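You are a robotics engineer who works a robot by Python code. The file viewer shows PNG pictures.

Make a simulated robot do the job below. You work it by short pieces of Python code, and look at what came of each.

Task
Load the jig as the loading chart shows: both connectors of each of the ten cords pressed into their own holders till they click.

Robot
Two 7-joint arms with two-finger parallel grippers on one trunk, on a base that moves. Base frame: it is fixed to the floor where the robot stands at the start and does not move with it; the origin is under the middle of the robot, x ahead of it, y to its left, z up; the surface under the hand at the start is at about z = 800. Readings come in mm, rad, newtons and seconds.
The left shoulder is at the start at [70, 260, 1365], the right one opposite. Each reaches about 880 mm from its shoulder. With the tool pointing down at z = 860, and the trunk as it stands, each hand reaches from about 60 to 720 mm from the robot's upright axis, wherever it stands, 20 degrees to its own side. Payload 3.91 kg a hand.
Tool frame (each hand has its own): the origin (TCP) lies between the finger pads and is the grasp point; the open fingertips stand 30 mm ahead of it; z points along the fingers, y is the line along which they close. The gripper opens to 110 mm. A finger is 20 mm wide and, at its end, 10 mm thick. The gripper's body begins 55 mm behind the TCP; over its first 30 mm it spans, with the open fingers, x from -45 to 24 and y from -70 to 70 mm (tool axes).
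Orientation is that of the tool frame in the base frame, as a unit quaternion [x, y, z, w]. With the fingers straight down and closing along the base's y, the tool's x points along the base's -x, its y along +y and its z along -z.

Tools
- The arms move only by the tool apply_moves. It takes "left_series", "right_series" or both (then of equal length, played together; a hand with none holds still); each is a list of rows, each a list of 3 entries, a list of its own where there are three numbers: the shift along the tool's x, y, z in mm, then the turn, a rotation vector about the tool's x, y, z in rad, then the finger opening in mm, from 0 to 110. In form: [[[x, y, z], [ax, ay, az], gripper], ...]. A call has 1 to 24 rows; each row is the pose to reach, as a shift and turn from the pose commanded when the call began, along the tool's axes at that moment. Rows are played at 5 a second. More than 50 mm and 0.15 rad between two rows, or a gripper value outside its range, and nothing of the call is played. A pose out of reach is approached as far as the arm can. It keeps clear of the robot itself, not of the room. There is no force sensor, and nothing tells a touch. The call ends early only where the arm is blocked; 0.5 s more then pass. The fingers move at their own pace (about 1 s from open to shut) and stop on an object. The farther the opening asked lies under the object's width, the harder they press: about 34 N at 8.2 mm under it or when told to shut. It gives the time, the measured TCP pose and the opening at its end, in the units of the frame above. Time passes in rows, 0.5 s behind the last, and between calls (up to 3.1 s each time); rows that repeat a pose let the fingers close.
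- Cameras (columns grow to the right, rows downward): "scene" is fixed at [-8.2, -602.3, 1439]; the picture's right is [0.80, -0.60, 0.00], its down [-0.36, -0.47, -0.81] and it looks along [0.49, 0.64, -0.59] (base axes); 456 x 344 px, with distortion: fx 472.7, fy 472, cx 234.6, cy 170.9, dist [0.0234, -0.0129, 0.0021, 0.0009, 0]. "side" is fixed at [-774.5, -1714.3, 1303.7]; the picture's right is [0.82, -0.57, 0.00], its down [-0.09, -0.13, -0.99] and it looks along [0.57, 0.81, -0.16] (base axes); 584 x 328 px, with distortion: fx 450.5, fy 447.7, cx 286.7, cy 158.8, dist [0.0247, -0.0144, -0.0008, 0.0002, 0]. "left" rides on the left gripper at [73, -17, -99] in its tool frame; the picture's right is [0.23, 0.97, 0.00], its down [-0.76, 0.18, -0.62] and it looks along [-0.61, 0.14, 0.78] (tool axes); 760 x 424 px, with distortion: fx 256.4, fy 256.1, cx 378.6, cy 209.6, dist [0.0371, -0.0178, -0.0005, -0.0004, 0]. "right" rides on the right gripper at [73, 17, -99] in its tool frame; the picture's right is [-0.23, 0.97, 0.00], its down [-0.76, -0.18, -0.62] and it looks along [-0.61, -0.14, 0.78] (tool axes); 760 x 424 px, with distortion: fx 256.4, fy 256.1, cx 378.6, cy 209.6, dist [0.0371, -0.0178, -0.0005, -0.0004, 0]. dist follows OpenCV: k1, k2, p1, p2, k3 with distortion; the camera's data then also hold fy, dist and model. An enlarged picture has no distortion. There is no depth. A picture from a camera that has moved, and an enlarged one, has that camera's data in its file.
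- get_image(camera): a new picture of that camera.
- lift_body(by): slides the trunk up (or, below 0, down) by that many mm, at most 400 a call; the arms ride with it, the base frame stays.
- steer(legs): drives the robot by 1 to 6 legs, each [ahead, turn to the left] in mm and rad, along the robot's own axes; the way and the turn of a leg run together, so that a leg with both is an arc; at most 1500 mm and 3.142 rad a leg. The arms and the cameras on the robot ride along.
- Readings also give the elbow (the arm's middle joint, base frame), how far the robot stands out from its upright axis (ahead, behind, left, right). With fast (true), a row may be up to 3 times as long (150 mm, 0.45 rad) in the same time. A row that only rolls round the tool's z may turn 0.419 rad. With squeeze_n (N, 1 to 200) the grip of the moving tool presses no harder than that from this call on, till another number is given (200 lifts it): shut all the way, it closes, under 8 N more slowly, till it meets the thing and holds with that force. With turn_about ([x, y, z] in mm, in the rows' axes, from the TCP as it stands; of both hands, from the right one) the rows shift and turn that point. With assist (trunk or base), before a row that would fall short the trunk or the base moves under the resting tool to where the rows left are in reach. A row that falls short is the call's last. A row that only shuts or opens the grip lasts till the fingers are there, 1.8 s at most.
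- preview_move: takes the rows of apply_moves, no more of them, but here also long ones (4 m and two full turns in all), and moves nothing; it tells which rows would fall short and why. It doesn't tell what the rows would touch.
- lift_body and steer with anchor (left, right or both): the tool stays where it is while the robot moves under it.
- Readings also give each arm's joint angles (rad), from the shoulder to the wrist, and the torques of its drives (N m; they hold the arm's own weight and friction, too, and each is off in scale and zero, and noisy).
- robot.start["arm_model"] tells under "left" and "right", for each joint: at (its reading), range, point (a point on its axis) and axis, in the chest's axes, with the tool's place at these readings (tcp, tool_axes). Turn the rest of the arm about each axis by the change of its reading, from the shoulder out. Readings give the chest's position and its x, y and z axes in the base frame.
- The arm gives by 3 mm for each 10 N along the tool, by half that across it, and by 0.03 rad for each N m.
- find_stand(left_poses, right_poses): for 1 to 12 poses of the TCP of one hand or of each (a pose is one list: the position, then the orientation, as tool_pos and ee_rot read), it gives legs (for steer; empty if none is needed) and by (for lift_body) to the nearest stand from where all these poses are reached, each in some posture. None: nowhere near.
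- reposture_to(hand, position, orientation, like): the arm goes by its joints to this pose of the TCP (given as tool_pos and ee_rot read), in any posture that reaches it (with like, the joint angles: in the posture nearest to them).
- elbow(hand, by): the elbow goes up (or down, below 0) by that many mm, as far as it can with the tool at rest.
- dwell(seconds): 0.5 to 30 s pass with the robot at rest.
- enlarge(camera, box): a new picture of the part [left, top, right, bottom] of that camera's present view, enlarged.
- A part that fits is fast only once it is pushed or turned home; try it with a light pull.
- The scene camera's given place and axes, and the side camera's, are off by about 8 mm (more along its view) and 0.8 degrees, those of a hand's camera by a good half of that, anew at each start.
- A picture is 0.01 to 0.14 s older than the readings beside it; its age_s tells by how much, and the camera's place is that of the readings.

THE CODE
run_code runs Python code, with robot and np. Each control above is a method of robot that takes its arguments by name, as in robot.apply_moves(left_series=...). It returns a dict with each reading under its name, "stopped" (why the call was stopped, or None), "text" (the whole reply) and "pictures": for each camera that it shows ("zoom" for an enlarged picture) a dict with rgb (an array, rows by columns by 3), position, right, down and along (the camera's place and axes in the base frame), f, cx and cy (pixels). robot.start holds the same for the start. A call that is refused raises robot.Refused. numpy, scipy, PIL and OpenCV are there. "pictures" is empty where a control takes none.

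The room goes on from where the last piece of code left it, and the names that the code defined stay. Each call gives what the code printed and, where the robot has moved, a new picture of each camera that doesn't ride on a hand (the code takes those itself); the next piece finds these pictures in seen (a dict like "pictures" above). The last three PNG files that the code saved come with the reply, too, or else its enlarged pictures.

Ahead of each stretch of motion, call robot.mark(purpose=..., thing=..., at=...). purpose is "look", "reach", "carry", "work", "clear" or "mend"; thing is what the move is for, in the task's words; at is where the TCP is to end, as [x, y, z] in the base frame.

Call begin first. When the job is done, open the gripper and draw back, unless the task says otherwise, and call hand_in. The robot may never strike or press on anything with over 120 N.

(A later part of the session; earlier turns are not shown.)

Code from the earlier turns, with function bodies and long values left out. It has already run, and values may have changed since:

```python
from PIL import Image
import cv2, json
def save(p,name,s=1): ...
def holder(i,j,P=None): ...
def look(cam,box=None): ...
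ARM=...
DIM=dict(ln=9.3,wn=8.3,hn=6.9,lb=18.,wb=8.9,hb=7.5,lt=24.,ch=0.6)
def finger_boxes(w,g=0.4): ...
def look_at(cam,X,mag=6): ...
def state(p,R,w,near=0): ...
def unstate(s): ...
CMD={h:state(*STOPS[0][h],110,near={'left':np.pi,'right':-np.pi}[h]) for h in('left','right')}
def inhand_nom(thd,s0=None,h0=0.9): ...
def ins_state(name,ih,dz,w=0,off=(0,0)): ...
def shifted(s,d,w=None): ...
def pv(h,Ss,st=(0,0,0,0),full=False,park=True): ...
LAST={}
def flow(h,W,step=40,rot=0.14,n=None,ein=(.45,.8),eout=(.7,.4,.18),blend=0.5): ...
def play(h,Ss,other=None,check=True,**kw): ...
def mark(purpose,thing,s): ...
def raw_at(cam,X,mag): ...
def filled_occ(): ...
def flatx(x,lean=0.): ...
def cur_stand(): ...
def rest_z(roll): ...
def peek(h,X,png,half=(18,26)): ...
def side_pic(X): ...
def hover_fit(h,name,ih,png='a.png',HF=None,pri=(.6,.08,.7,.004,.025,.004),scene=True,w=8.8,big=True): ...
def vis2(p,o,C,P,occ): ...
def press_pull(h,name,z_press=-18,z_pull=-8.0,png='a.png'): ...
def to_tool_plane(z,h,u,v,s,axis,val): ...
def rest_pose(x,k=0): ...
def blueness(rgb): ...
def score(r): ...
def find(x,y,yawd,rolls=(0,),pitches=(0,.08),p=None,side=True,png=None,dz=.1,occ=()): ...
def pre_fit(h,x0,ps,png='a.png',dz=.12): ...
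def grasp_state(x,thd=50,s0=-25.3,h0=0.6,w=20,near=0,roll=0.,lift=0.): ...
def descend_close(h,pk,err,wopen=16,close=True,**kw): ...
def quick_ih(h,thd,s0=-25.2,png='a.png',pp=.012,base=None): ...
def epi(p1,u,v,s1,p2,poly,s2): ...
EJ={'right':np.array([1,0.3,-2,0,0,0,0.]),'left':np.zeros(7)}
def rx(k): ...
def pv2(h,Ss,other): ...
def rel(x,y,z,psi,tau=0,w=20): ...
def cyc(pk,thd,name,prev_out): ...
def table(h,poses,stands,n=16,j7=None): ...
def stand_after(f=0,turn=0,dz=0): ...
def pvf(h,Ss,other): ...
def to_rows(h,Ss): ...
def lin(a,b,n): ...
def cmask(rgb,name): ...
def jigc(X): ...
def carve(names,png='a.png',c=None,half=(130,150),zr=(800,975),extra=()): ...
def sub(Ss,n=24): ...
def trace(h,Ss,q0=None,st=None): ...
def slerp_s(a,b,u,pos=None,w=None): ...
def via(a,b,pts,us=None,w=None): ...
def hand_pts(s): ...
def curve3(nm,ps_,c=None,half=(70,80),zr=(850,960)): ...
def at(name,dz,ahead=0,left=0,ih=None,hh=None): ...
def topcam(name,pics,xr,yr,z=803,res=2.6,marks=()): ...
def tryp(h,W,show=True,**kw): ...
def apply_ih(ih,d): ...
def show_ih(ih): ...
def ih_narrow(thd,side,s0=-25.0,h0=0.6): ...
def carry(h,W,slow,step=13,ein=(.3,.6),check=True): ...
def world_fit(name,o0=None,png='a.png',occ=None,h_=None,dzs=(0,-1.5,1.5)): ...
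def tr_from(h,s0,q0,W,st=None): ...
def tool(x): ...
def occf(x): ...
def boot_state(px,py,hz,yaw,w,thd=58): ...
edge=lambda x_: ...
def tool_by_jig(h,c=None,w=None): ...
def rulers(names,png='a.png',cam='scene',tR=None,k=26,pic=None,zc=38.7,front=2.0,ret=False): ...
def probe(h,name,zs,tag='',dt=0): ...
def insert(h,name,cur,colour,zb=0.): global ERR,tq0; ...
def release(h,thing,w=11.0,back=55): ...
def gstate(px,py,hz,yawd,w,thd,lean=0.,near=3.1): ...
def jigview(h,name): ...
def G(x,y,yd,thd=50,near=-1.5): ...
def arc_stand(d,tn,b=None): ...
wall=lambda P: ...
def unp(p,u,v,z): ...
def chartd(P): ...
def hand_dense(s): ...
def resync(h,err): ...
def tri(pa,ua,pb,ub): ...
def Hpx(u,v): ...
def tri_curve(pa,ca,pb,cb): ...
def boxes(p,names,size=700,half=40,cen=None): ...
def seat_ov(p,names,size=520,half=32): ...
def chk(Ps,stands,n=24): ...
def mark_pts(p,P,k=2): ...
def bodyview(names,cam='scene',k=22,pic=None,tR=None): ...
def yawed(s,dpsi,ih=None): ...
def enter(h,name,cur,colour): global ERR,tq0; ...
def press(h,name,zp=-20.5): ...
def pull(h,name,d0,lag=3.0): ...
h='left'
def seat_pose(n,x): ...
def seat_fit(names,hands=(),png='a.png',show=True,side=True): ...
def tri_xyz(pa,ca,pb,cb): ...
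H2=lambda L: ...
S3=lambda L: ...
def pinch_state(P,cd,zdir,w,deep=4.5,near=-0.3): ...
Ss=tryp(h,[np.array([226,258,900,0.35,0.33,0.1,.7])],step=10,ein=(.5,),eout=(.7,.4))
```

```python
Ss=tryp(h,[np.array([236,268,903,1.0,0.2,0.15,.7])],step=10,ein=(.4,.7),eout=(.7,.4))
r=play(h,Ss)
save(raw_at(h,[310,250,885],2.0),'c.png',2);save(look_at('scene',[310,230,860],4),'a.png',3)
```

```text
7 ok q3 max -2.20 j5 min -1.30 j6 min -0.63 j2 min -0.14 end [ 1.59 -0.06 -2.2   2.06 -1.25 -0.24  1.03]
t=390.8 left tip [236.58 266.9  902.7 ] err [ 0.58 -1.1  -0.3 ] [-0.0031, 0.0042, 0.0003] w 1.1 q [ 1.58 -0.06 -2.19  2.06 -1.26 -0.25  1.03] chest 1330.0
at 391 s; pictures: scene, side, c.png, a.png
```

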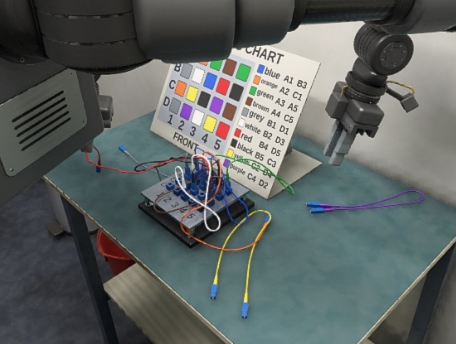

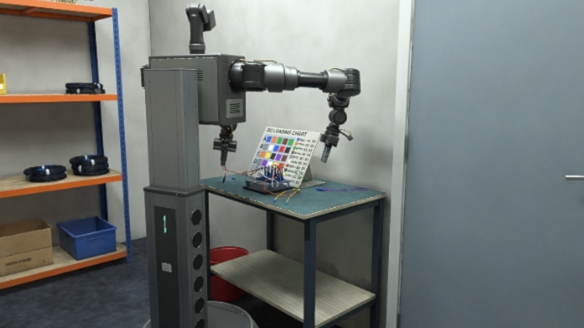

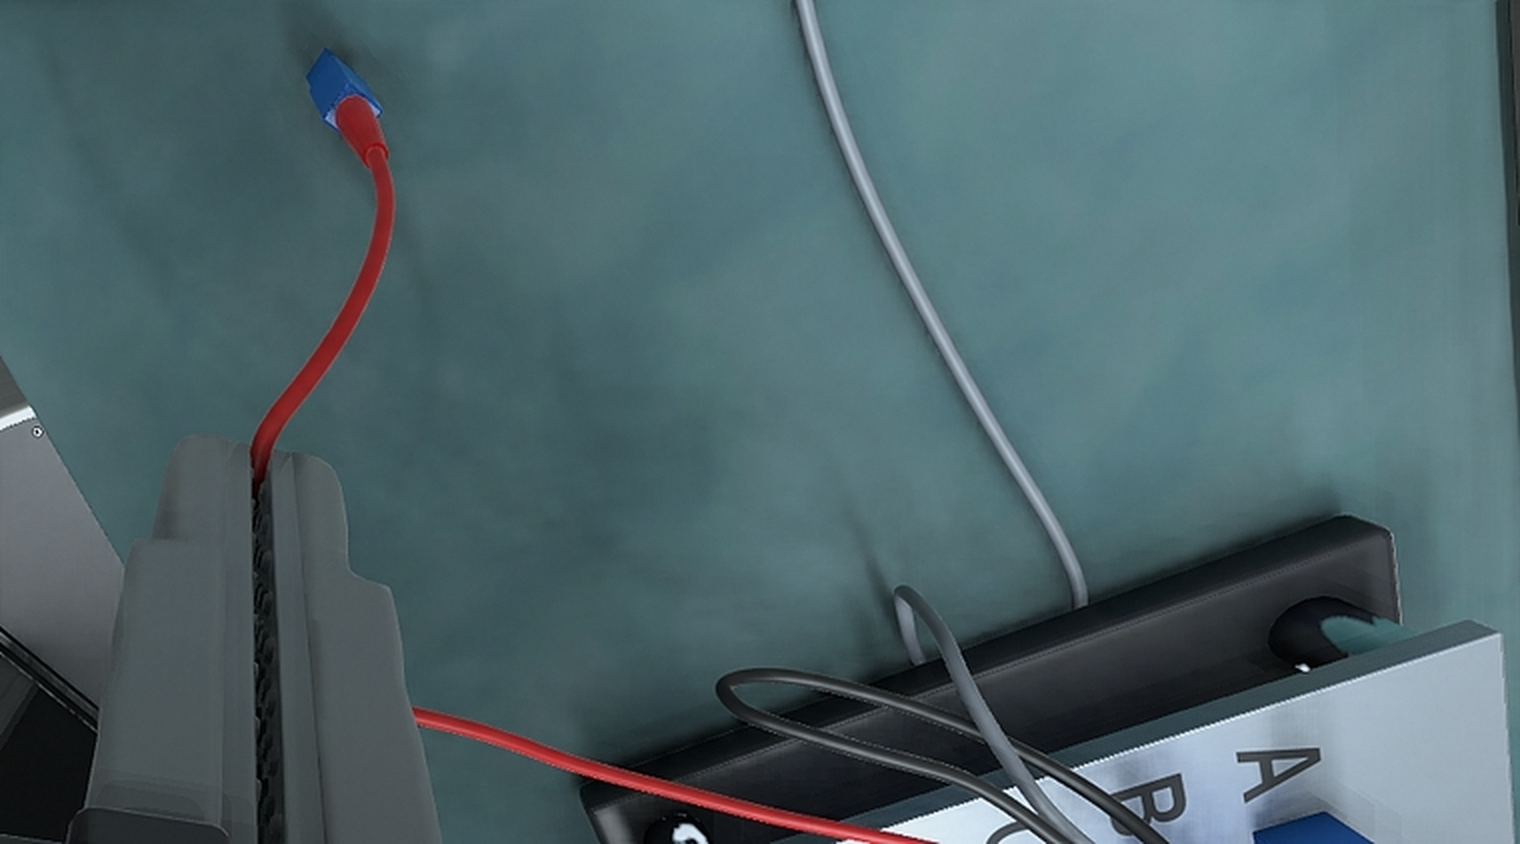

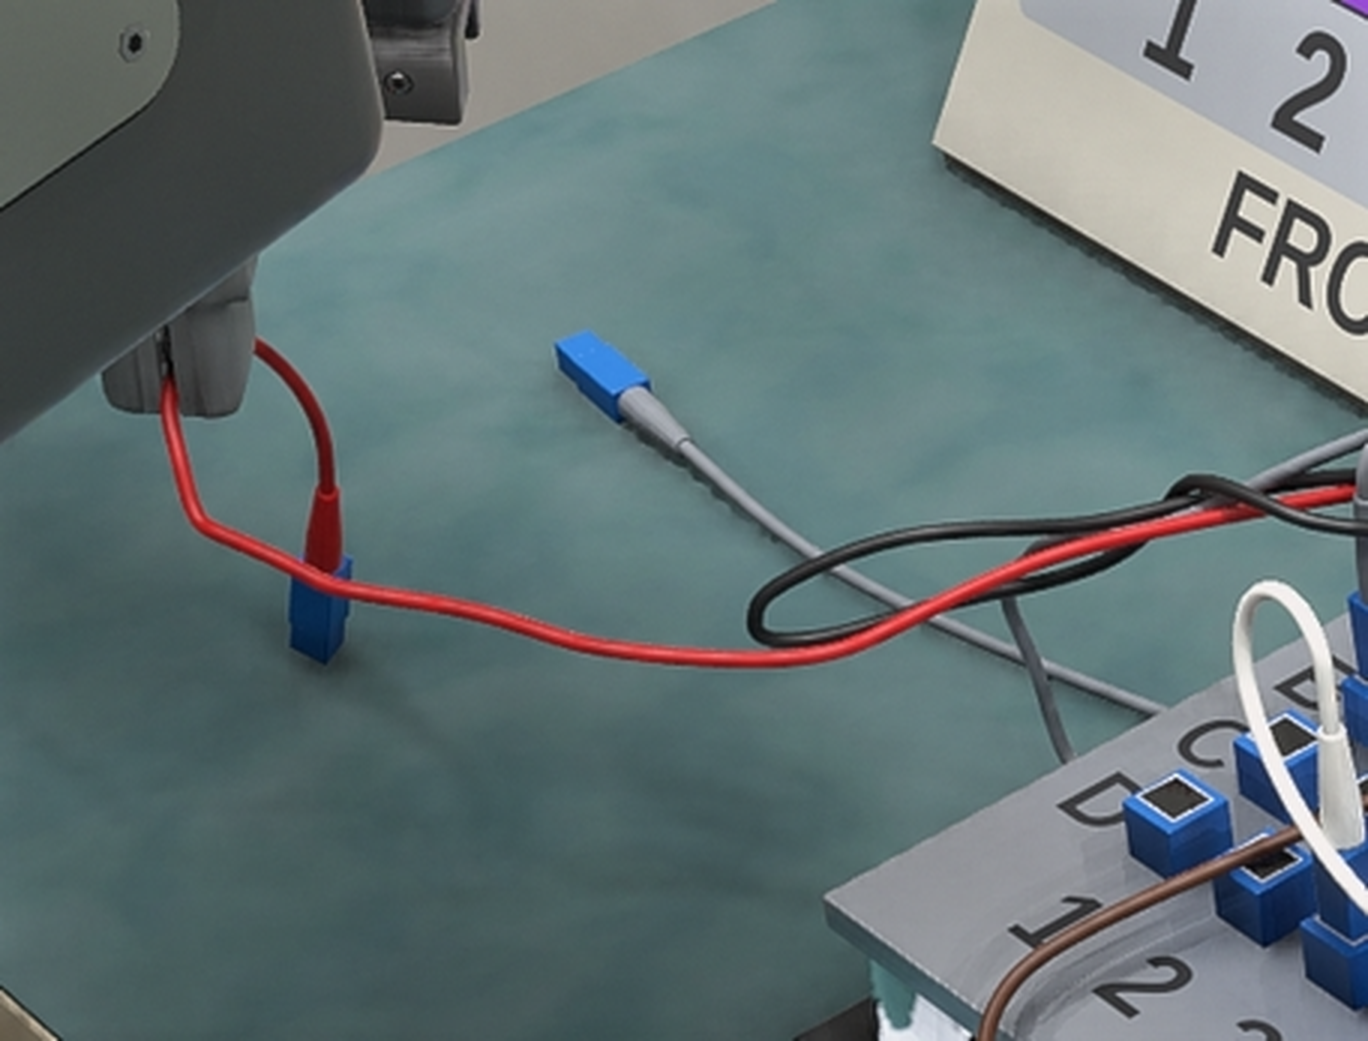

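```python
W=[np.array([230,245,878,1.15,0.15,0.1,.7]),np.array([222,212,835,1.3,0.1,0.05,.7]),np.array([219,200,804.5,1.35,0.08,0,.7])]
Ss=tryp(h,W,step=16,ein=(.4,.7),eout=(.7,.4,.2));print([round(np.linalg.norm(s[:3]-[392,122,885])) for s in Ss])
r=play(h,Ss)
save(raw_at(h,[255,280,805],2.5),'c.png',2);save(look_at('scene',[280,230,820],4),'a.png',2)
```

```text
11 ok q3 max -2.18 j5 min -1.25 j6 min -0.46 j2 min -0.07 end [ 1.31 -0.06 -2.23  1.89 -1.11 -0.46  1.24]
[212, 209, 204, 201, 199, 199, 199, 201, 204, 205, 206]
t=393.3 left tip [218.69 199.23 804.38] err [-0.31 -0.77 -0.12] [-0.0042, 0.0051, -0.0012] w 1.0 q [ 1.31 -0.06 -2.23  1.89 -1.12 -0.47  1.26] chest 1329.7
at 396 s; pictures: scene, side, c.png, a.png
```

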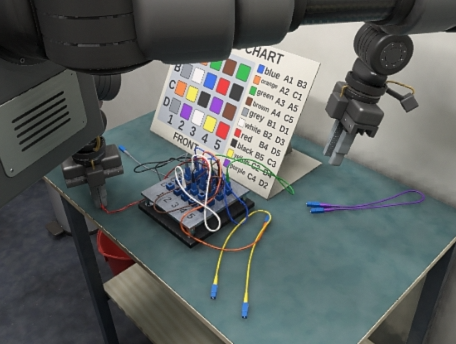

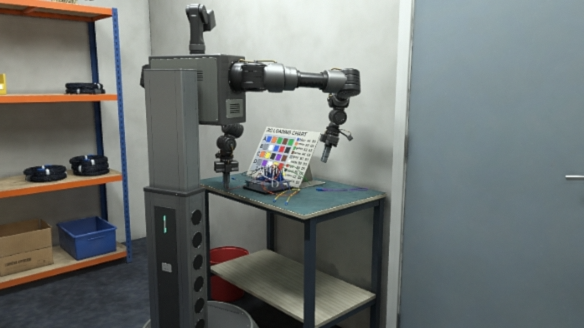

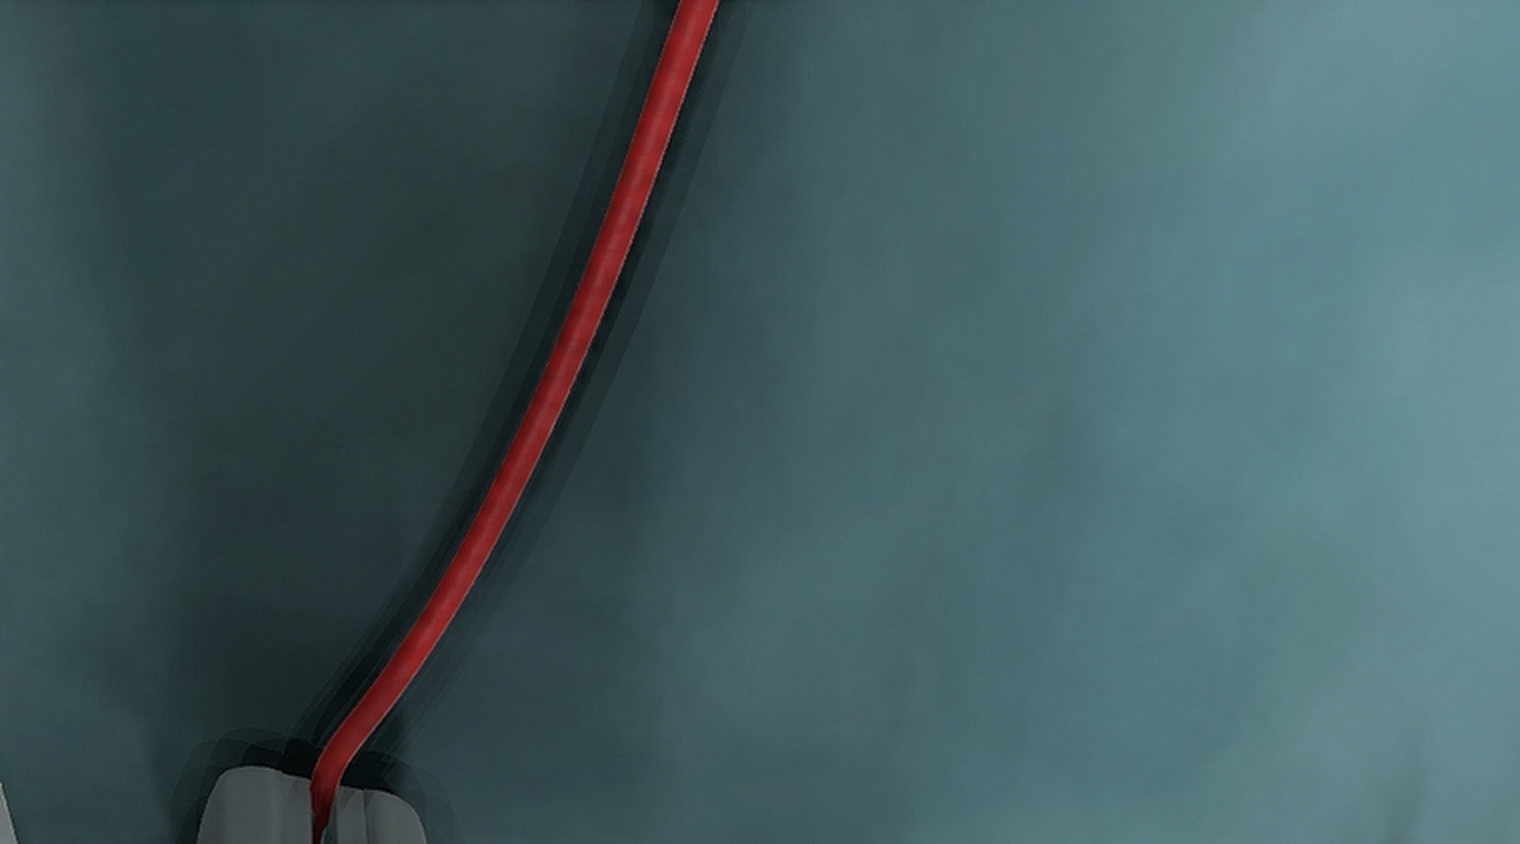

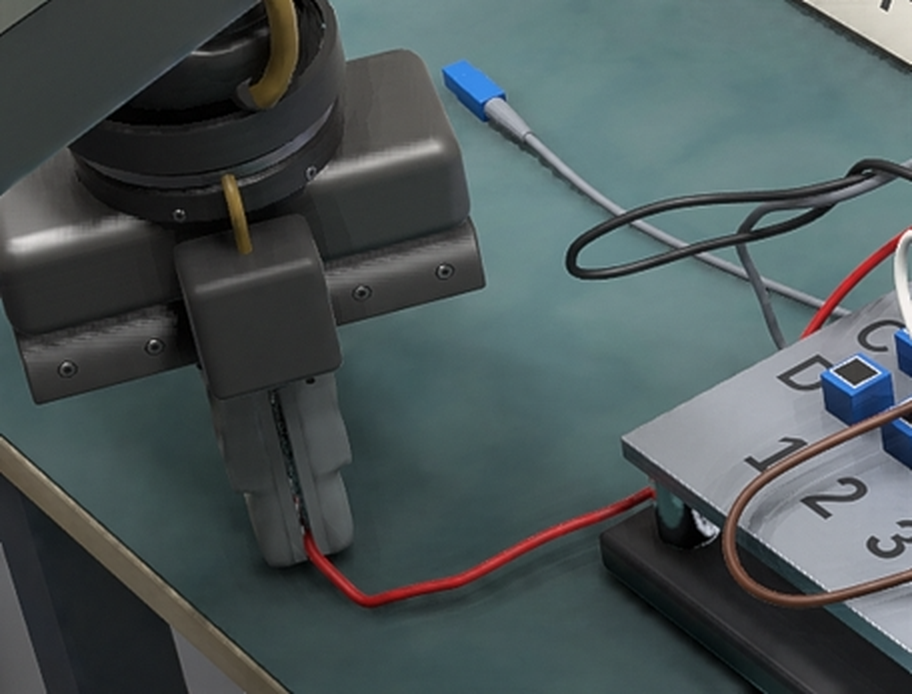

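```python
import inspect
p=robot.get_image(camera='scene')['pictures']['scene']
Image.fromarray(cv2.resize(p['rgb'],None,fx=3,fy=3,interpolation=cv2.INTER_CUBIC)).save('a.png')
z=look_at('scene',holder(1.5,1.5)+[0,0,30],3.0);Image.fromarray(z['rgb']).resize((1216,918)).save('b.png')
rulers(['A1','A2','A3','A4','A5','B1','B2','B3','B4','B5','C3','C5','D3'],'c.png')
```

```text
at 396 s; pictures: a.png, b.png, c.png
```

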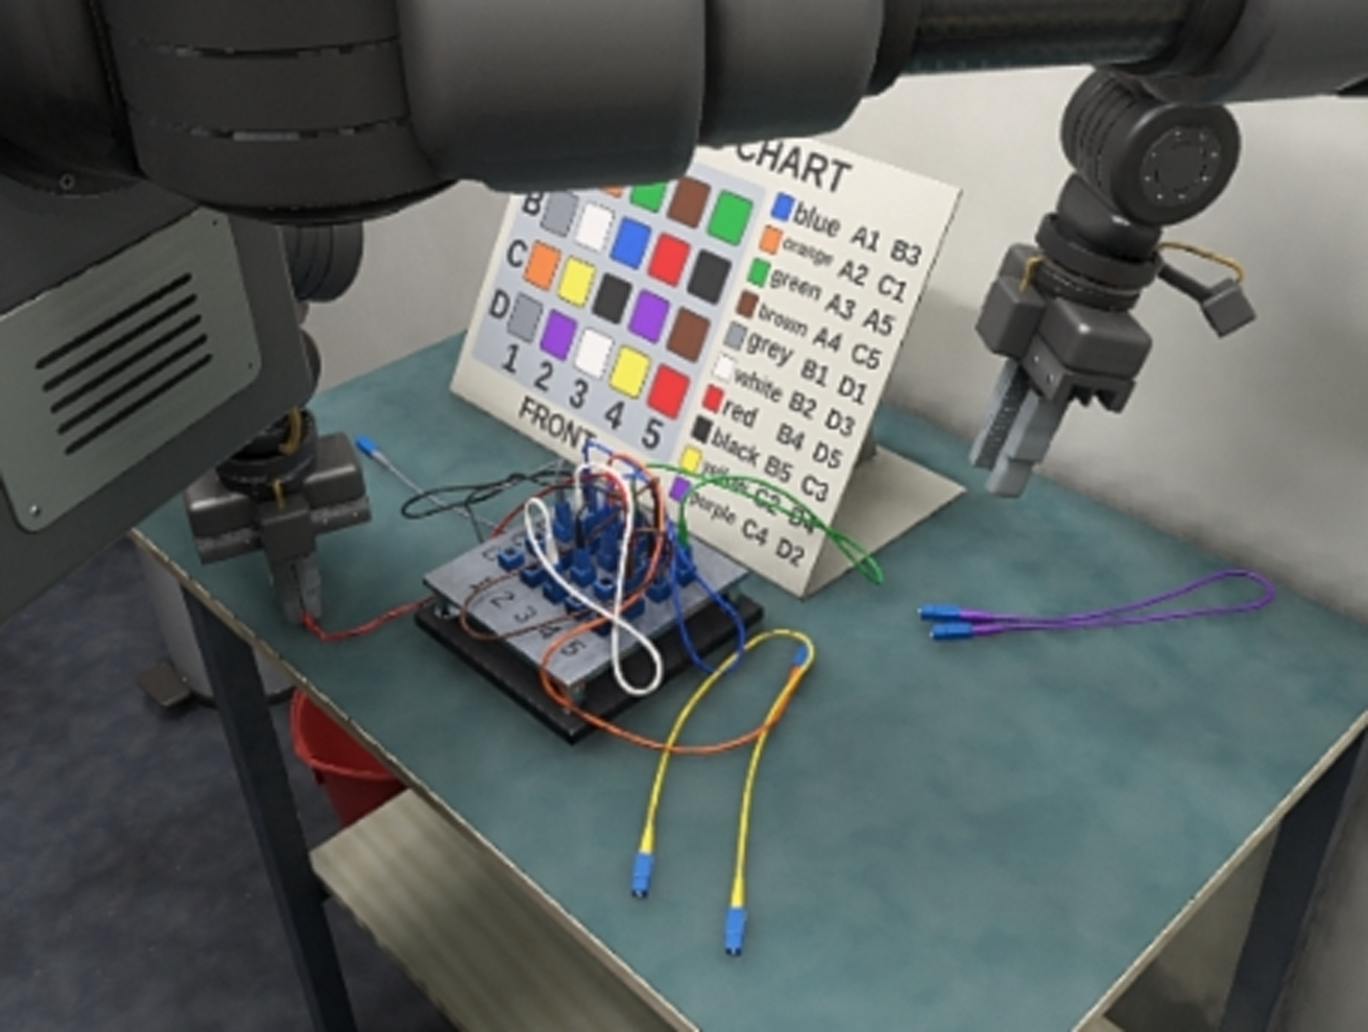

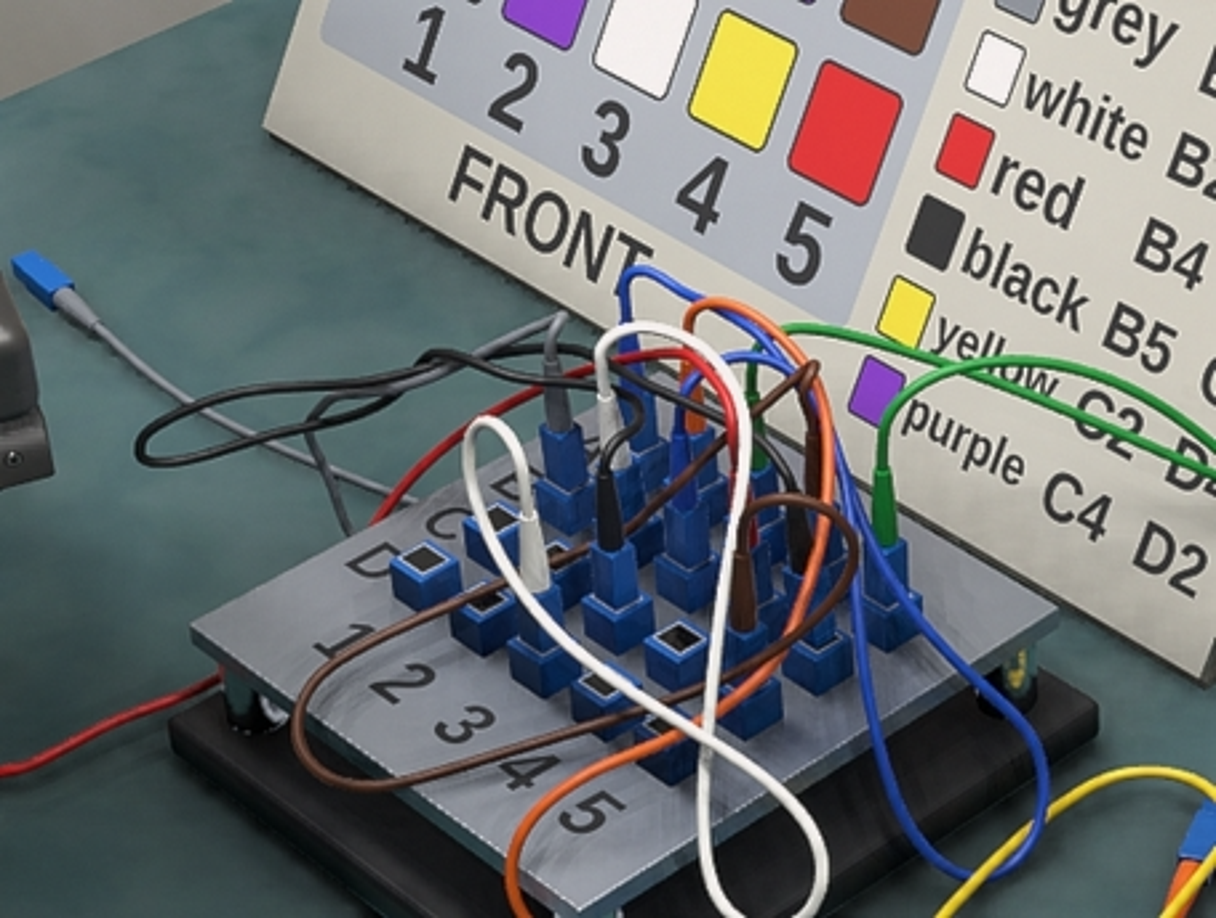

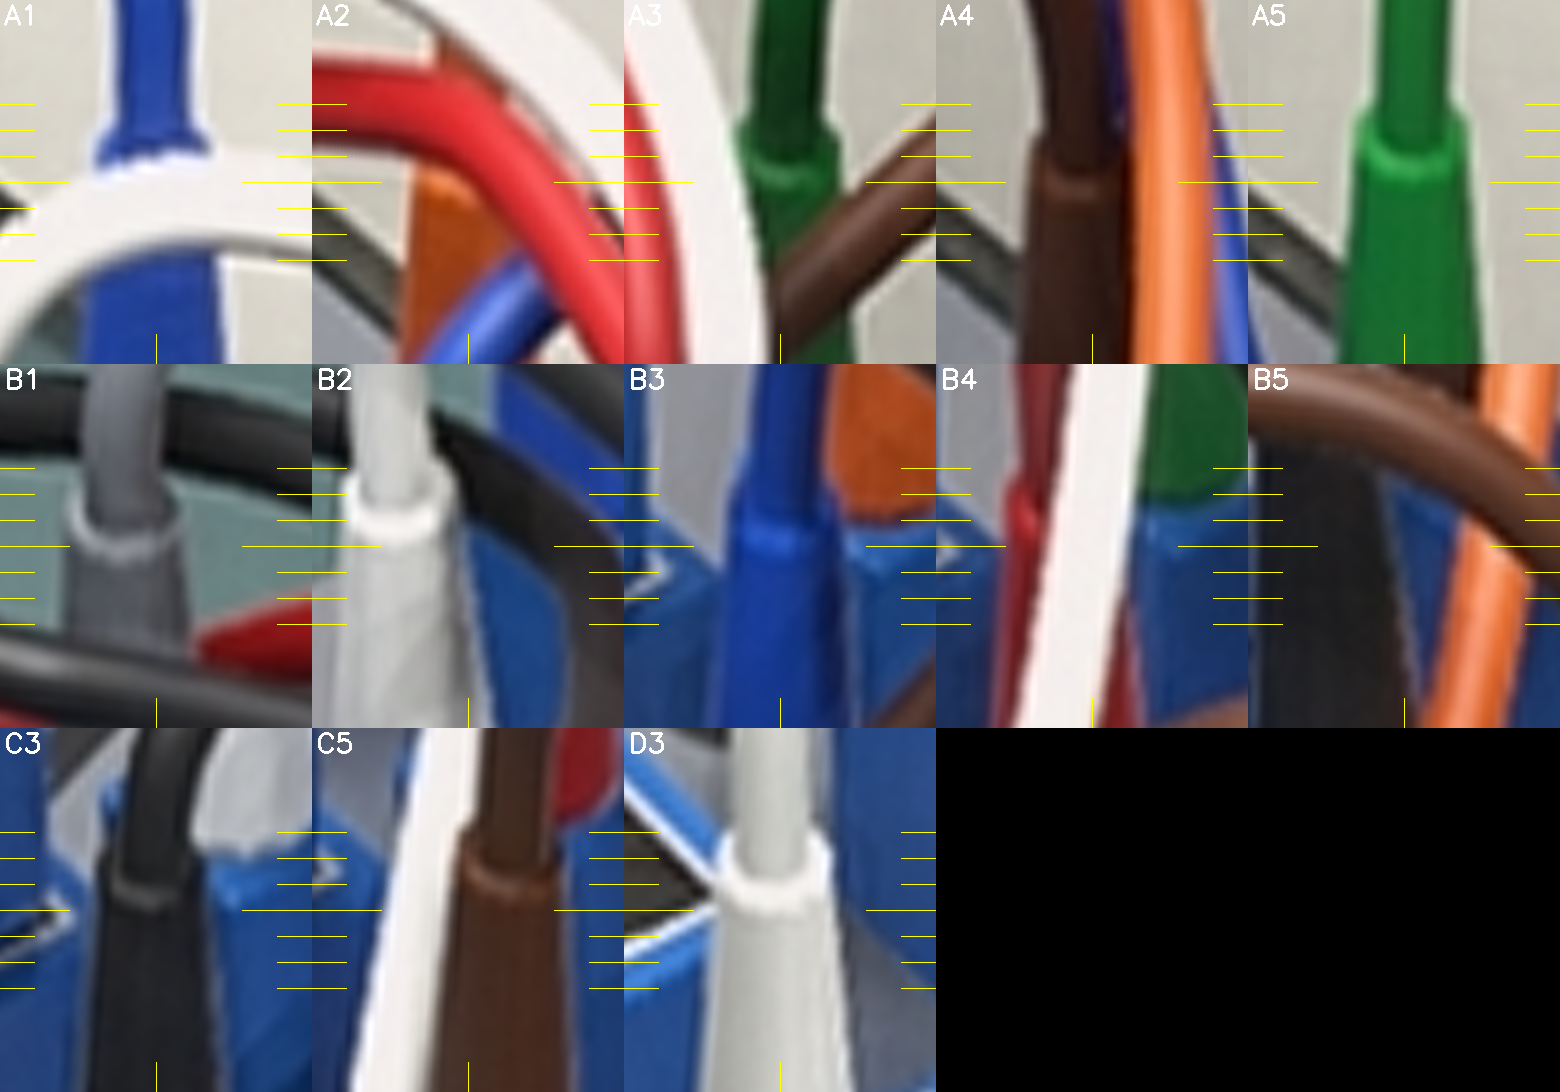

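```python
print(DIM, EJ, cur_stand(), LAST['chest position'])
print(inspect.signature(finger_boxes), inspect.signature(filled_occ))
def P_(n,ih,dz=-10): return ins_state(n,ih,dz)
ihF=inhand_nom(50,-25.3,0.6); ihF46=inhand_nom(46,-26.8,0.6)
ihL=ih_narrow(50,1); ihR=ih_narrow(50,-1)
h='left'
Ps={'B1F':P_('B1',ihF),'B2F':P_('B2',ihF46),'B4F':P_('B4',ihF),'B1L':P_('B1',ihL),'C3L':P_('C3',ihL)}
for k,v in Ps.items(): print(k,v)
chk(Ps,[stand_after(0,0,0),stand_after(0,0,50)])
h='right'
Ps={'B2F':P_('B2',ihF46),'B4F':P_('B4',ihF),'B5R':P_('B5',ihR),'C5R':P_('C5',ihR)}
for k,v in Ps.items(): print(k,v)
chk(Ps,[stand_after(0,0,0),stand_after(-130,0,50),stand_after(-260,0,50)])
h='left'
print(LAST['left_joint angles'],LAST['right_joint angles']); print(ARM['left']['rng'])
```

```text
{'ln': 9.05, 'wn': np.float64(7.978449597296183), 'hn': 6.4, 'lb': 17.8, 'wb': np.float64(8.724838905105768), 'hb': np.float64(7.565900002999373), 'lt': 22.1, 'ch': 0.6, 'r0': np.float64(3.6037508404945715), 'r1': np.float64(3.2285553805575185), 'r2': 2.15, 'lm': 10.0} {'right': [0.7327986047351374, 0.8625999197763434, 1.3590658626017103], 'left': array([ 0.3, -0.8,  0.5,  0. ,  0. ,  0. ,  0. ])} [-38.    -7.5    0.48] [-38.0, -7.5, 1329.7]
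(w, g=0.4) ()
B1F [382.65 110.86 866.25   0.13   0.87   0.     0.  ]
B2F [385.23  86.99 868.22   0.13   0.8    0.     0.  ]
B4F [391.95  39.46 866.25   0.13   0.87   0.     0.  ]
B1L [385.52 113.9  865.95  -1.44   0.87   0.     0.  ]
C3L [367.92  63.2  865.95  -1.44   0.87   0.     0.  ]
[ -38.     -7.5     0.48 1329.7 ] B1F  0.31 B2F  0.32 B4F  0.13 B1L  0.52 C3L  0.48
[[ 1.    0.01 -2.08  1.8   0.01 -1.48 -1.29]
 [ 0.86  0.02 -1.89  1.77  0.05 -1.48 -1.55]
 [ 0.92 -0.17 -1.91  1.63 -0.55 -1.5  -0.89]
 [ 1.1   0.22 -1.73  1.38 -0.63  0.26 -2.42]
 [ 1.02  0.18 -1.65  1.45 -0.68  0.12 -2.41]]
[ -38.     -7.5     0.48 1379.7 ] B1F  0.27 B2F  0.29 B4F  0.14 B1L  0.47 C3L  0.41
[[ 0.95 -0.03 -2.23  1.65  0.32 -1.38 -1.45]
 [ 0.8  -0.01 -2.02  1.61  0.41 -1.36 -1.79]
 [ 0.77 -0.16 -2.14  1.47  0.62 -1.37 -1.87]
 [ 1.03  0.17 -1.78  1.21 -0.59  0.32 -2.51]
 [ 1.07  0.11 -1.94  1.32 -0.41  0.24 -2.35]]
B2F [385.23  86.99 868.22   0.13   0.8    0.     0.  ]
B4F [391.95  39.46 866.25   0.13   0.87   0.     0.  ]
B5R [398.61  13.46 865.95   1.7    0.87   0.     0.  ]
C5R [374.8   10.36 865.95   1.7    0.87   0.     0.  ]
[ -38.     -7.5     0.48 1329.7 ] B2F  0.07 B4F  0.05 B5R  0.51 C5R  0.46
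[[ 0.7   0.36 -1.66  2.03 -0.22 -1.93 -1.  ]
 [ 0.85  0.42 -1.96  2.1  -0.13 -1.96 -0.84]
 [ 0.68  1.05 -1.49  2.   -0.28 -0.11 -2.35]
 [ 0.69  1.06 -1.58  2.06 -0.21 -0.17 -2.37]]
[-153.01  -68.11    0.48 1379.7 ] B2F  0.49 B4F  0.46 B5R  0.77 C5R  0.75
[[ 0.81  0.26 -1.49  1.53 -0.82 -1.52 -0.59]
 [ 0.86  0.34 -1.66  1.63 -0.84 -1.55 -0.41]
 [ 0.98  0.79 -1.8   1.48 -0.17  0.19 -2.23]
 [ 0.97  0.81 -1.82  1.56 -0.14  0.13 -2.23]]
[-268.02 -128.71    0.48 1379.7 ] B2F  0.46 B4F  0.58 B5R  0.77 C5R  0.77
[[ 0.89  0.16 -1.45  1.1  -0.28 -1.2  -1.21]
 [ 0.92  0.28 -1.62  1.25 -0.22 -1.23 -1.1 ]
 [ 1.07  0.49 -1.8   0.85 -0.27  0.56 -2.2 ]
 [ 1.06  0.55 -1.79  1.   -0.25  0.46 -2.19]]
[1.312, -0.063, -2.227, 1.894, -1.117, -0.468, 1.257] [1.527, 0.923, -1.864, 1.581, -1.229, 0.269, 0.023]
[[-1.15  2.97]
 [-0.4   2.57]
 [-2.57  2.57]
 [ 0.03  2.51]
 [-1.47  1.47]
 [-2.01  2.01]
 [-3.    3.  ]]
at 396 s; pictures: none, as the robot has not moved
```

```python
h='left';GW=8.8
def back(s,d,w=None):
    t,R=unstate(s);return shifted(s,-d*R[:,2],w)
b2=ins_state('B2',ihF46,-9.0,11)
pre=back(b2,105,11)
a0=CMD[h].copy()
W=[shifted(a0,[0,0,35],11),np.array([235,160,915,0.8,0.4,0,11]),pre]
Ss=tryp(h,W)
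print(pre)
T=trace(h,Ss);print(np.round(T[::3],2))
```

```text
14 L6,7,8,9,10,11,12,13,14:j2, 5 q3 max -2.16 j5 min -1.47 j6 min -1.00 j2 min -0.40 end [ 1.45 -0.4  -2.17  2.02 -1.47 -1.    0.64]
[310.34  77.24 942.15   0.13   0.8    0.    11.  ]
[[ 1.35 -0.07 -2.21  1.93 -1.14 -0.45  1.28  0.  ]
 [ 1.48 -0.3  -2.19  2.06 -1.35 -0.41  1.38  0.  ]
 [ 1.52 -0.4  -2.16  2.1  -1.47 -0.49  1.24  0.09]
 [ 1.52 -0.4  -2.16  2.07 -1.47 -0.73  0.9   0.19]
 [ 1.46 -0.4  -2.17  2.02 -1.47 -0.98  0.66  0.19]]
at 396 s; pictures: scene, side
```

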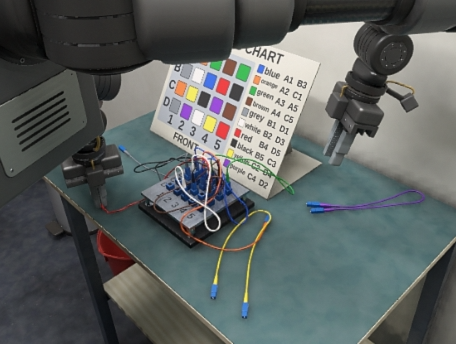

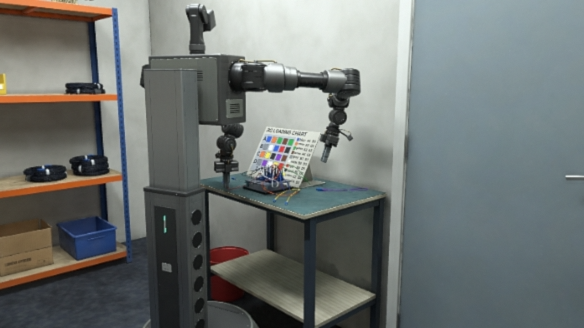

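```python
h='left'
Ps={'b0':b2,'b40':back(b2,40),'b70':back(b2,70),'b40u50':shifted(back(b2,40),[0,0,50]),'b0u90':shifted(b2,[0,0,90])}
chk(Ps,[stand_after(0,0,0),stand_after(0,0,60),stand_after(-60,0,0),stand_after(-100,0,30)])
h='right'
Ps={'p1':G(560,-75,150,55),'p2':G(555,-92,160,55)}
chk(Ps,[stand_after(0,0,0),stand_after(-60,0,0),stand_after(-100,0,0)])
h='left'
```

```text
[ -38.     -7.5     0.48 1329.7 ] b0  0.32 b40  0.26 b70  0.29 b40u50  0.28 b0u90  0.32
[[ 0.86  0.02 -1.86  1.77 -0.07 -1.49 -1.46]
 [ 0.95 -0.04 -2.13  1.89  0.67 -1.63 -1.91]
 [ 0.78  0.05 -1.74  2.   -0.27 -1.71 -1.39]
 [ 0.84  0.03 -1.77  2.02  0.08 -1.73 -1.7 ]
 [ 0.83  0.02 -1.7   1.97  0.21 -1.69 -1.89]]
[ -38.     -7.5     0.48 1389.7 ] b0  0.26 b40  0.27 b70  0.30 b40u50  0.33 b0u90  0.33
[[ 0.89 -0.04 -2.05  1.6  -0.02 -1.36 -1.3 ]
 [ 0.9  -0.03 -1.98  1.74 -0.36 -1.48 -1.02]
 [ 0.87 -0.   -1.96  1.85 -0.27 -1.58 -1.15]
 [ 0.84  0.03 -1.83  1.88 -0.21 -1.59 -1.35]
 [ 0.83  0.03 -1.77  1.85 -0.03 -1.55 -1.58]]
[ -91.08  -35.47    0.48 1329.7 ] b0  0.28 b40  0.37 b70  0.12 b40u50  0.37 b0u90  0.34
[[ 0.99 -0.02 -1.79  1.62 -0.62 -1.3  -0.95]
 [ 0.83  0.07 -1.65  1.8  -0.29 -1.47 -1.45]
 [ 0.65 -0.03 -1.26  1.83 -1.35 -1.62 -0.81]
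 [ 0.79  0.07 -1.61  1.91  0.21 -1.59 -1.99]
 [ 0.71  0.04 -1.37  1.85 -0.15 -1.55 -1.87]]
[-126.47  -54.12    0.48 1359.7 ] b0  0.34 b40  0.38 b70  0.39 b40u50  0.38 b0u90  0.29
[[ 0.7   0.04 -1.58  1.47  0.17 -1.18 -1.99]
 [ 0.83  0.08 -1.68  1.64 -0.08 -1.31 -1.63]
 [ 0.86  0.09 -1.65  1.75 -0.36 -1.4  -1.37]
 [ 0.79  0.08 -1.47  1.76 -0.37 -1.42 -1.55]
 [ 0.98 -0.01 -1.49  1.64 -0.94 -1.3  -0.93]]
[ -38.     -7.5     0.48 1329.7 ] p1  0.46 p2  0.33
[[ 1.23  0.54 -2.1   0.73 -1.    0.85 -0.26]
 [ 1.22  0.43 -2.21  0.55 -1.14  0.96 -0.55]]
[ -91.08  -35.47    0.48 1329.7 ] p1 -1.00 p2 -1.00
[[ 1.17  0.32 -2.57  0.29 -0.45  1.35  0.18]
 [ 1.22  0.32 -2.57  0.38 -0.58  1.32 -0.06]]
[-126.47  -54.12    0.48 1329.7 ] p1 -1.00 p2 -1.00
[[ 1.27  0.36 -2.57  0.49 -0.45  1.25  0.2 ]
 [ 1.25  0.36 -2.57  0.45 -0.24  1.31  0.25]]
at 396 s; pictures: none, as the robot has not moved
```

```python
h='left'
b1=ins_state('B1',ihF,-9.0,11)
a0=CMD[h].copy()
for nm,W in {
 'a':[shifted(a0,[0,0,35],11),np.array([260,175,925,0.9,0.15,0,11]),np.array([320,130,945,0.2,0.4,0,11]),back(b1,75,11),b1],
 'b':[shifted(a0,[0,0,35],11),np.array([260,190,925,0.3,0.15,0,11]),np.array([320,140,945,-0.3,0.5,0,11]),back(b1,75,11),b1],
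 'c':[shifted(a0,[0,0,35],11),np.array([255,200,925,0.3,0.1,0,11]),np.array([320,170,965,-0.8,0.5,0,11]),back(ins_state('C3',ihL,-9,11),90,11)],
 }.items():
    print(nm);Ss=tryp(h,W)
    print(pv(h,sub(Ss),park=False,full=True)[:600])
```

```text
a
16 L12,13,14,15:j2, 5 q3 max -2.08 j5 min -1.47 j6 min -1.20 j2 min -0.40 end [ 1.26 -0.4  -2.31  1.69 -1.35 -1.2   0.44]
left hand would fall short: row 12, 13, 14, 15 (row 12: joint 2, 5 at its end (1 is at the shoulder); short by 16.0 mm and 0.157 rad; another posture of the arm reaches the last pose; with assist the robot looks for a place from which the rows are in reach)
b
20 L16,17,18:j2, 5 q3 max -2.13 j5 min -1.47 j6 min -1.20 j2 min -0.40 end [ 1.26 -0.4  -2.31  1.69 -1.35 -1.2   0.44]
left hand would fall short: row 16, 17, 18 (row 16: joint 2, 5 at its end (1 is at the shoulder); short by 11.0 mm and 0.087 rad; another posture of the arm reaches the last pose; with assist the robot looks for a place from which the rows are in reach)
c
24 ok q3 max -2.02 j5 min -1.15 j6 min -0.57 j2 min -0.07 end [ 1.36  0.3  -2.04  1.66 -0.34  0.26 -2.15]
every row is in reach
at 396 s; pictures: scene, side
```

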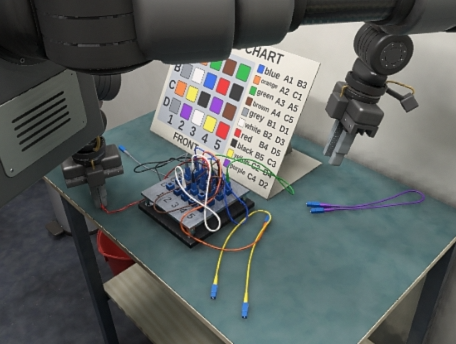

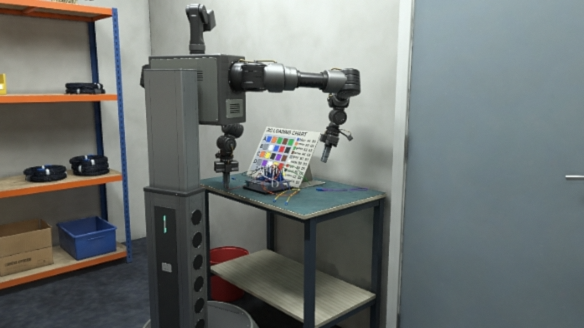

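```python
h='left';GW=7.6
IH=ihL;c3=at('C3',-9.4);c3[6]=11
pre=back(c3,85,11)
a0=CMD[h].copy()
mark('clear','red cord',shifted(a0,[0,0,35],11))
play(h,[shifted(a0,0,11),shifted(a0,[0,0,3],11),shifted(a0,[0,0,14],11)],check=False)
mark('reach','black connector in C3',pre)
Ss=flow(h,[shifted(a0,[0,0,50],11),np.array([255,200,925,0.3,0.1,0,11]),np.array([320,170,965,-0.8,0.5,0,11]),pre],ein=(.7,))
play(h,Ss)
p=look('left');save(p,'a.png',1.7)
z=look_at('left',holder(2,2)+[0,0,15],3);save(z,'b.png',1.6)
save(look_at('scene',[265,290,805],4),'c.png',2)
```

```text
t=397.4 left tip [220.17 199.89 819.11] err [ 1.17 -0.11  0.61] [-0.0027, 0.0064, -0.0015] w 11.0 q [ 1.35 -0.07 -2.22  1.93 -1.13 -0.45  1.29] chest 1330.8
t=403.4 left tip [359.63 127.51 921.2 ] err [ 0.42 -1.07  0.52] [-0.0011, -0.0, 0.0093] w 10.9 q [ 1.35  0.3  -2.03  1.67 -0.34  0.24 -2.15] chest 1330.7
at 403 s; pictures: scene, side, a.png, b.png, c.png
```

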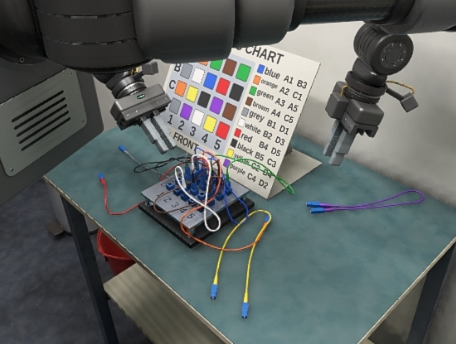

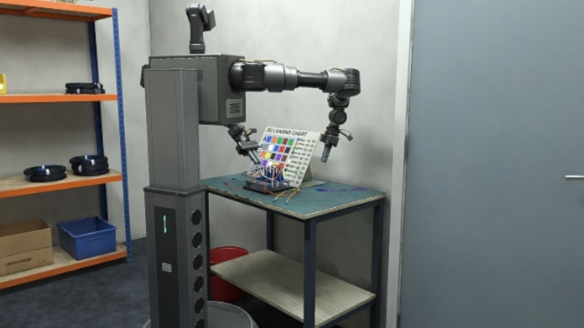

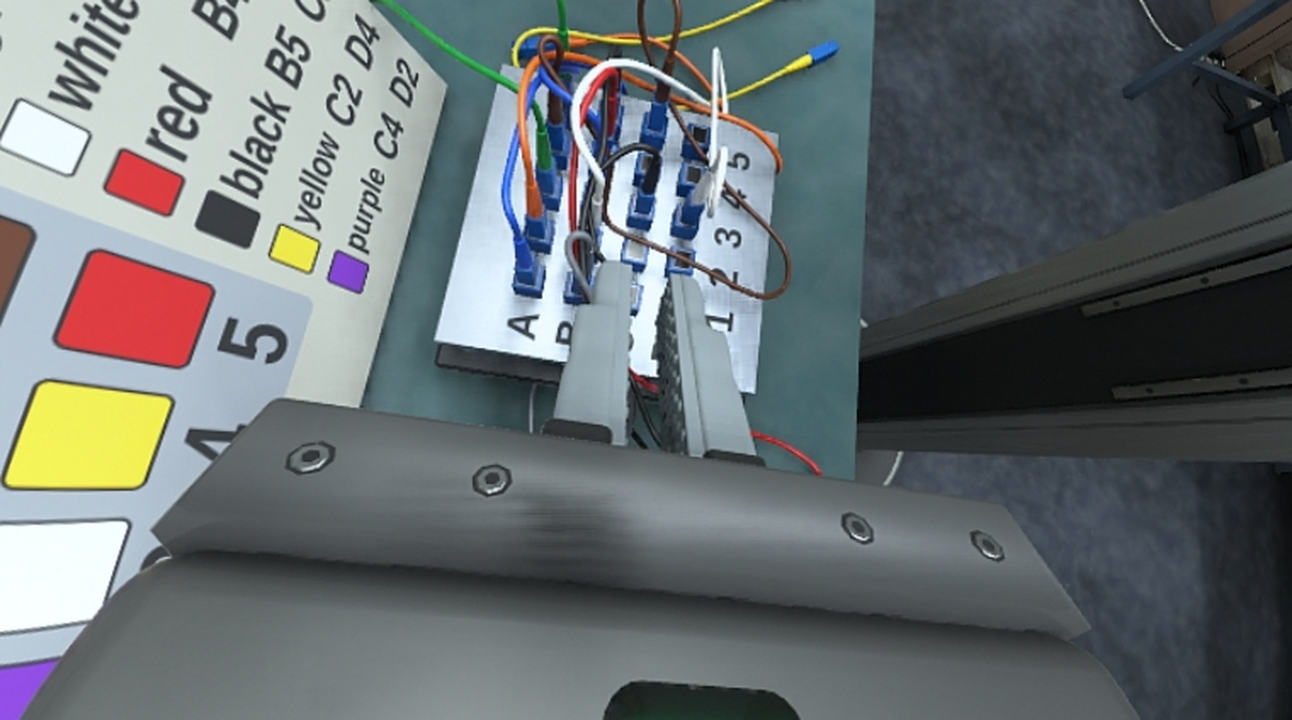

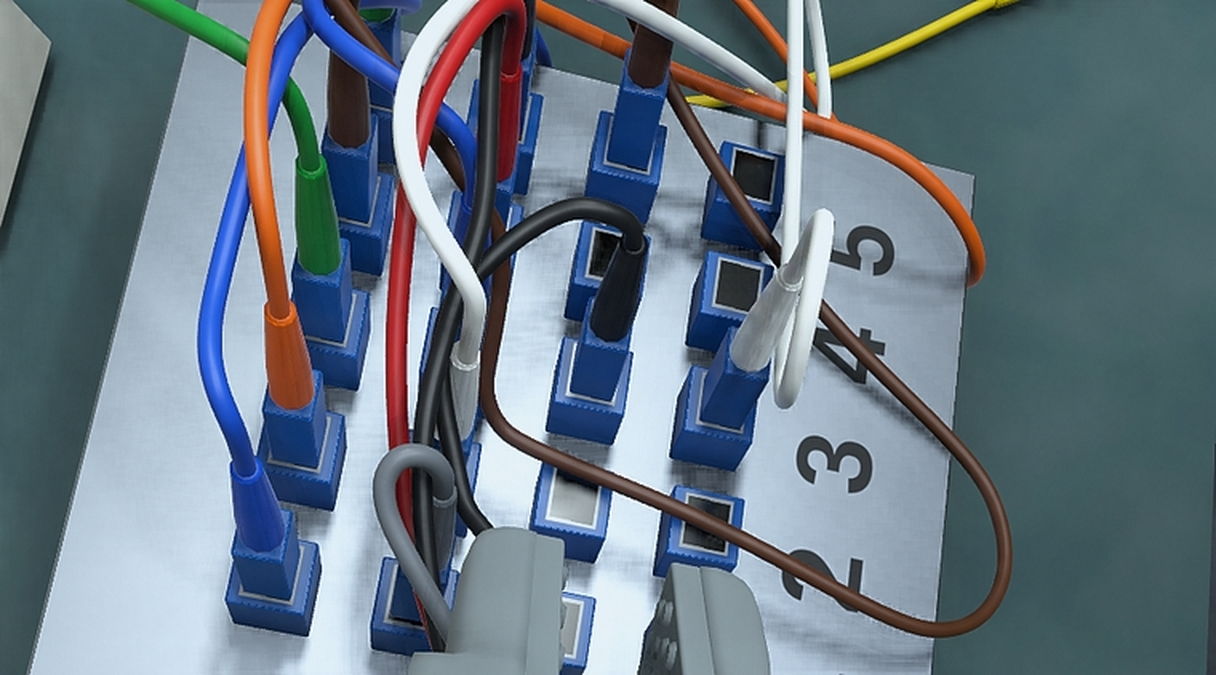

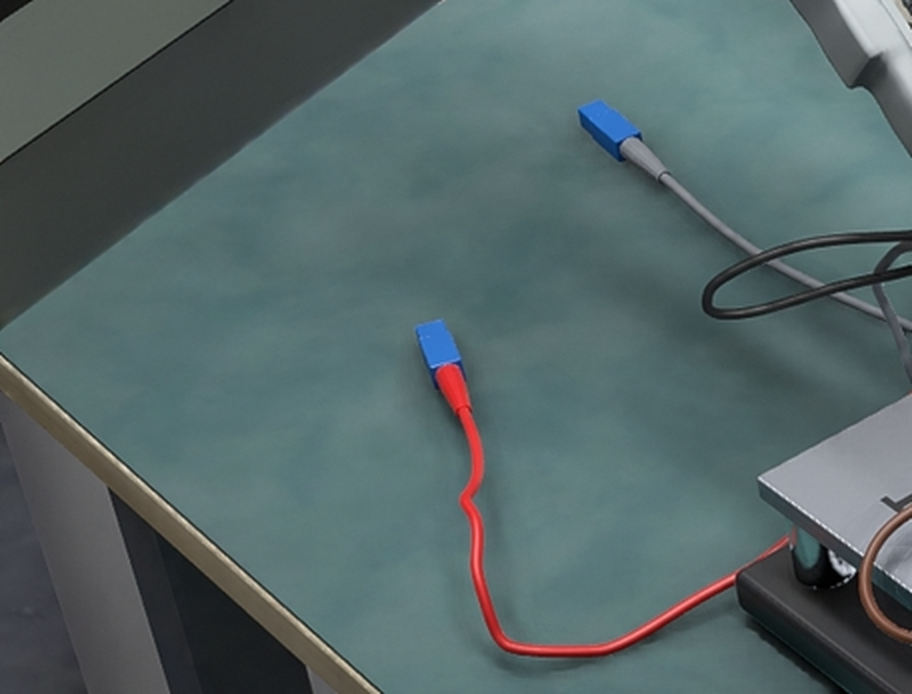

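```python
tR,best=tool_by_jig('left',holder(2,2),11);print(best[0],best[1:],state(*tR,0,-1.44)-CMD['left'])
im1=rulers(['A1','A2','A3','C3','D3','B1','B2','B4','C5','B3'],cam='left',tR=tR,ret=True)
Image.fromarray(im1).save('a.png')
Image.fromarray(bodyview(['A1','A2','C3','D3','C5'],cam='left',tR=tR,k=18)).save('b.png')
```

```text
[-0.65  1.7   0.26  0.    0.    0.  ] ([59], 0.3371364722793174, array([[358.32, 104.2 , 858.61],
       [359.77, 102.89, 858.61],
       [358.03, 106.49, 858.61],
       [357.73, 108.78, 858.61],
       [357.43, 111.07, 858.61],
       [369.79,  81.49, 858.61],
       [361.59,  88.91, 858.61],
       [362.87,  79.09, 858.61],
       [369.5 ,  83.78, 858.61],
       [363.55,  89.16, 858.61],
       [361.13,  82.69, 858.61],
       [369.2 ,  86.07, 858.61],
       [365.5 ,  89.42, 858.61],
       [360.83,  84.98, 858.61],
       [368.9 ,  88.36, 858.61],
       [367.45,  89.67, 858.61],
       [360.53,  87.27, 858.61],
       [375.99,  33.89, 858.61],
       [375.69,  36.18, 858.61],
       [375.4 ,  38.47, 858.61],
       [375.1 ,  40.76, 858.61],
       [373.65,  42.07, 858.61],
       [374.93,  32.25, 858.61],
       [345.99,  78.39, 858.61],
       [337.79,  85.81, 858.61],
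       [337.62,  77.3 , 858.61],
       [339.07,  75.99, 858.61],
       [339.74,  86.06, 858.61],
       [337.32,  79.59, 858.61],
       [341.02,  76.24, 858.61],
       [345.39,  82.97, 858.61],
       [341.69,  86.31, 858.61],
       [342.97,  76.5 , 858.61],
       [345.09,  85.26, 858.61],
       [343.65,  86.57, 858.61],
       [336.72,  84.17, 858.61],
       [344.93,  76.75, 858.61],
       [352.19,  30.79, 858.61],
       [345.27,  28.39, 858.61],
       [351.89,  33.08, 858.61],
       [347.22,  28.65, 858.61],
       [351.59,  35.37, 858.61],
       [347.89,  38.72, 858.61],
       [349.17,  28.9 , 858.61],
       [351.29,  37.66, 858.61],
       [349.85,  38.97, 858.61],
       [351.13,  29.15, 858.61],
       [355.29,   6.99, 858.61],
       [347.09,  14.41, 858.61],
       [346.92,   5.9 , 858.61],
       [348.37,   4.59, 858.61],
       [354.99,   9.28, 858.61],
       [349.04,  14.66, 858.61],
       [346.62,   8.19, 858.61],
       [350.32,   4.85, 858.61],
       [346.32,  10.48, 858.61],
       [352.27,   5.1 , 858.61],
       [346.02,  12.77, 858.61],
       [354.22,   5.36, 858.61]])) [ -0.23   0.64   0.78  -0.    -0.     0.01 -11.  ]
at 403 s; pictures: a.png, b.png
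```

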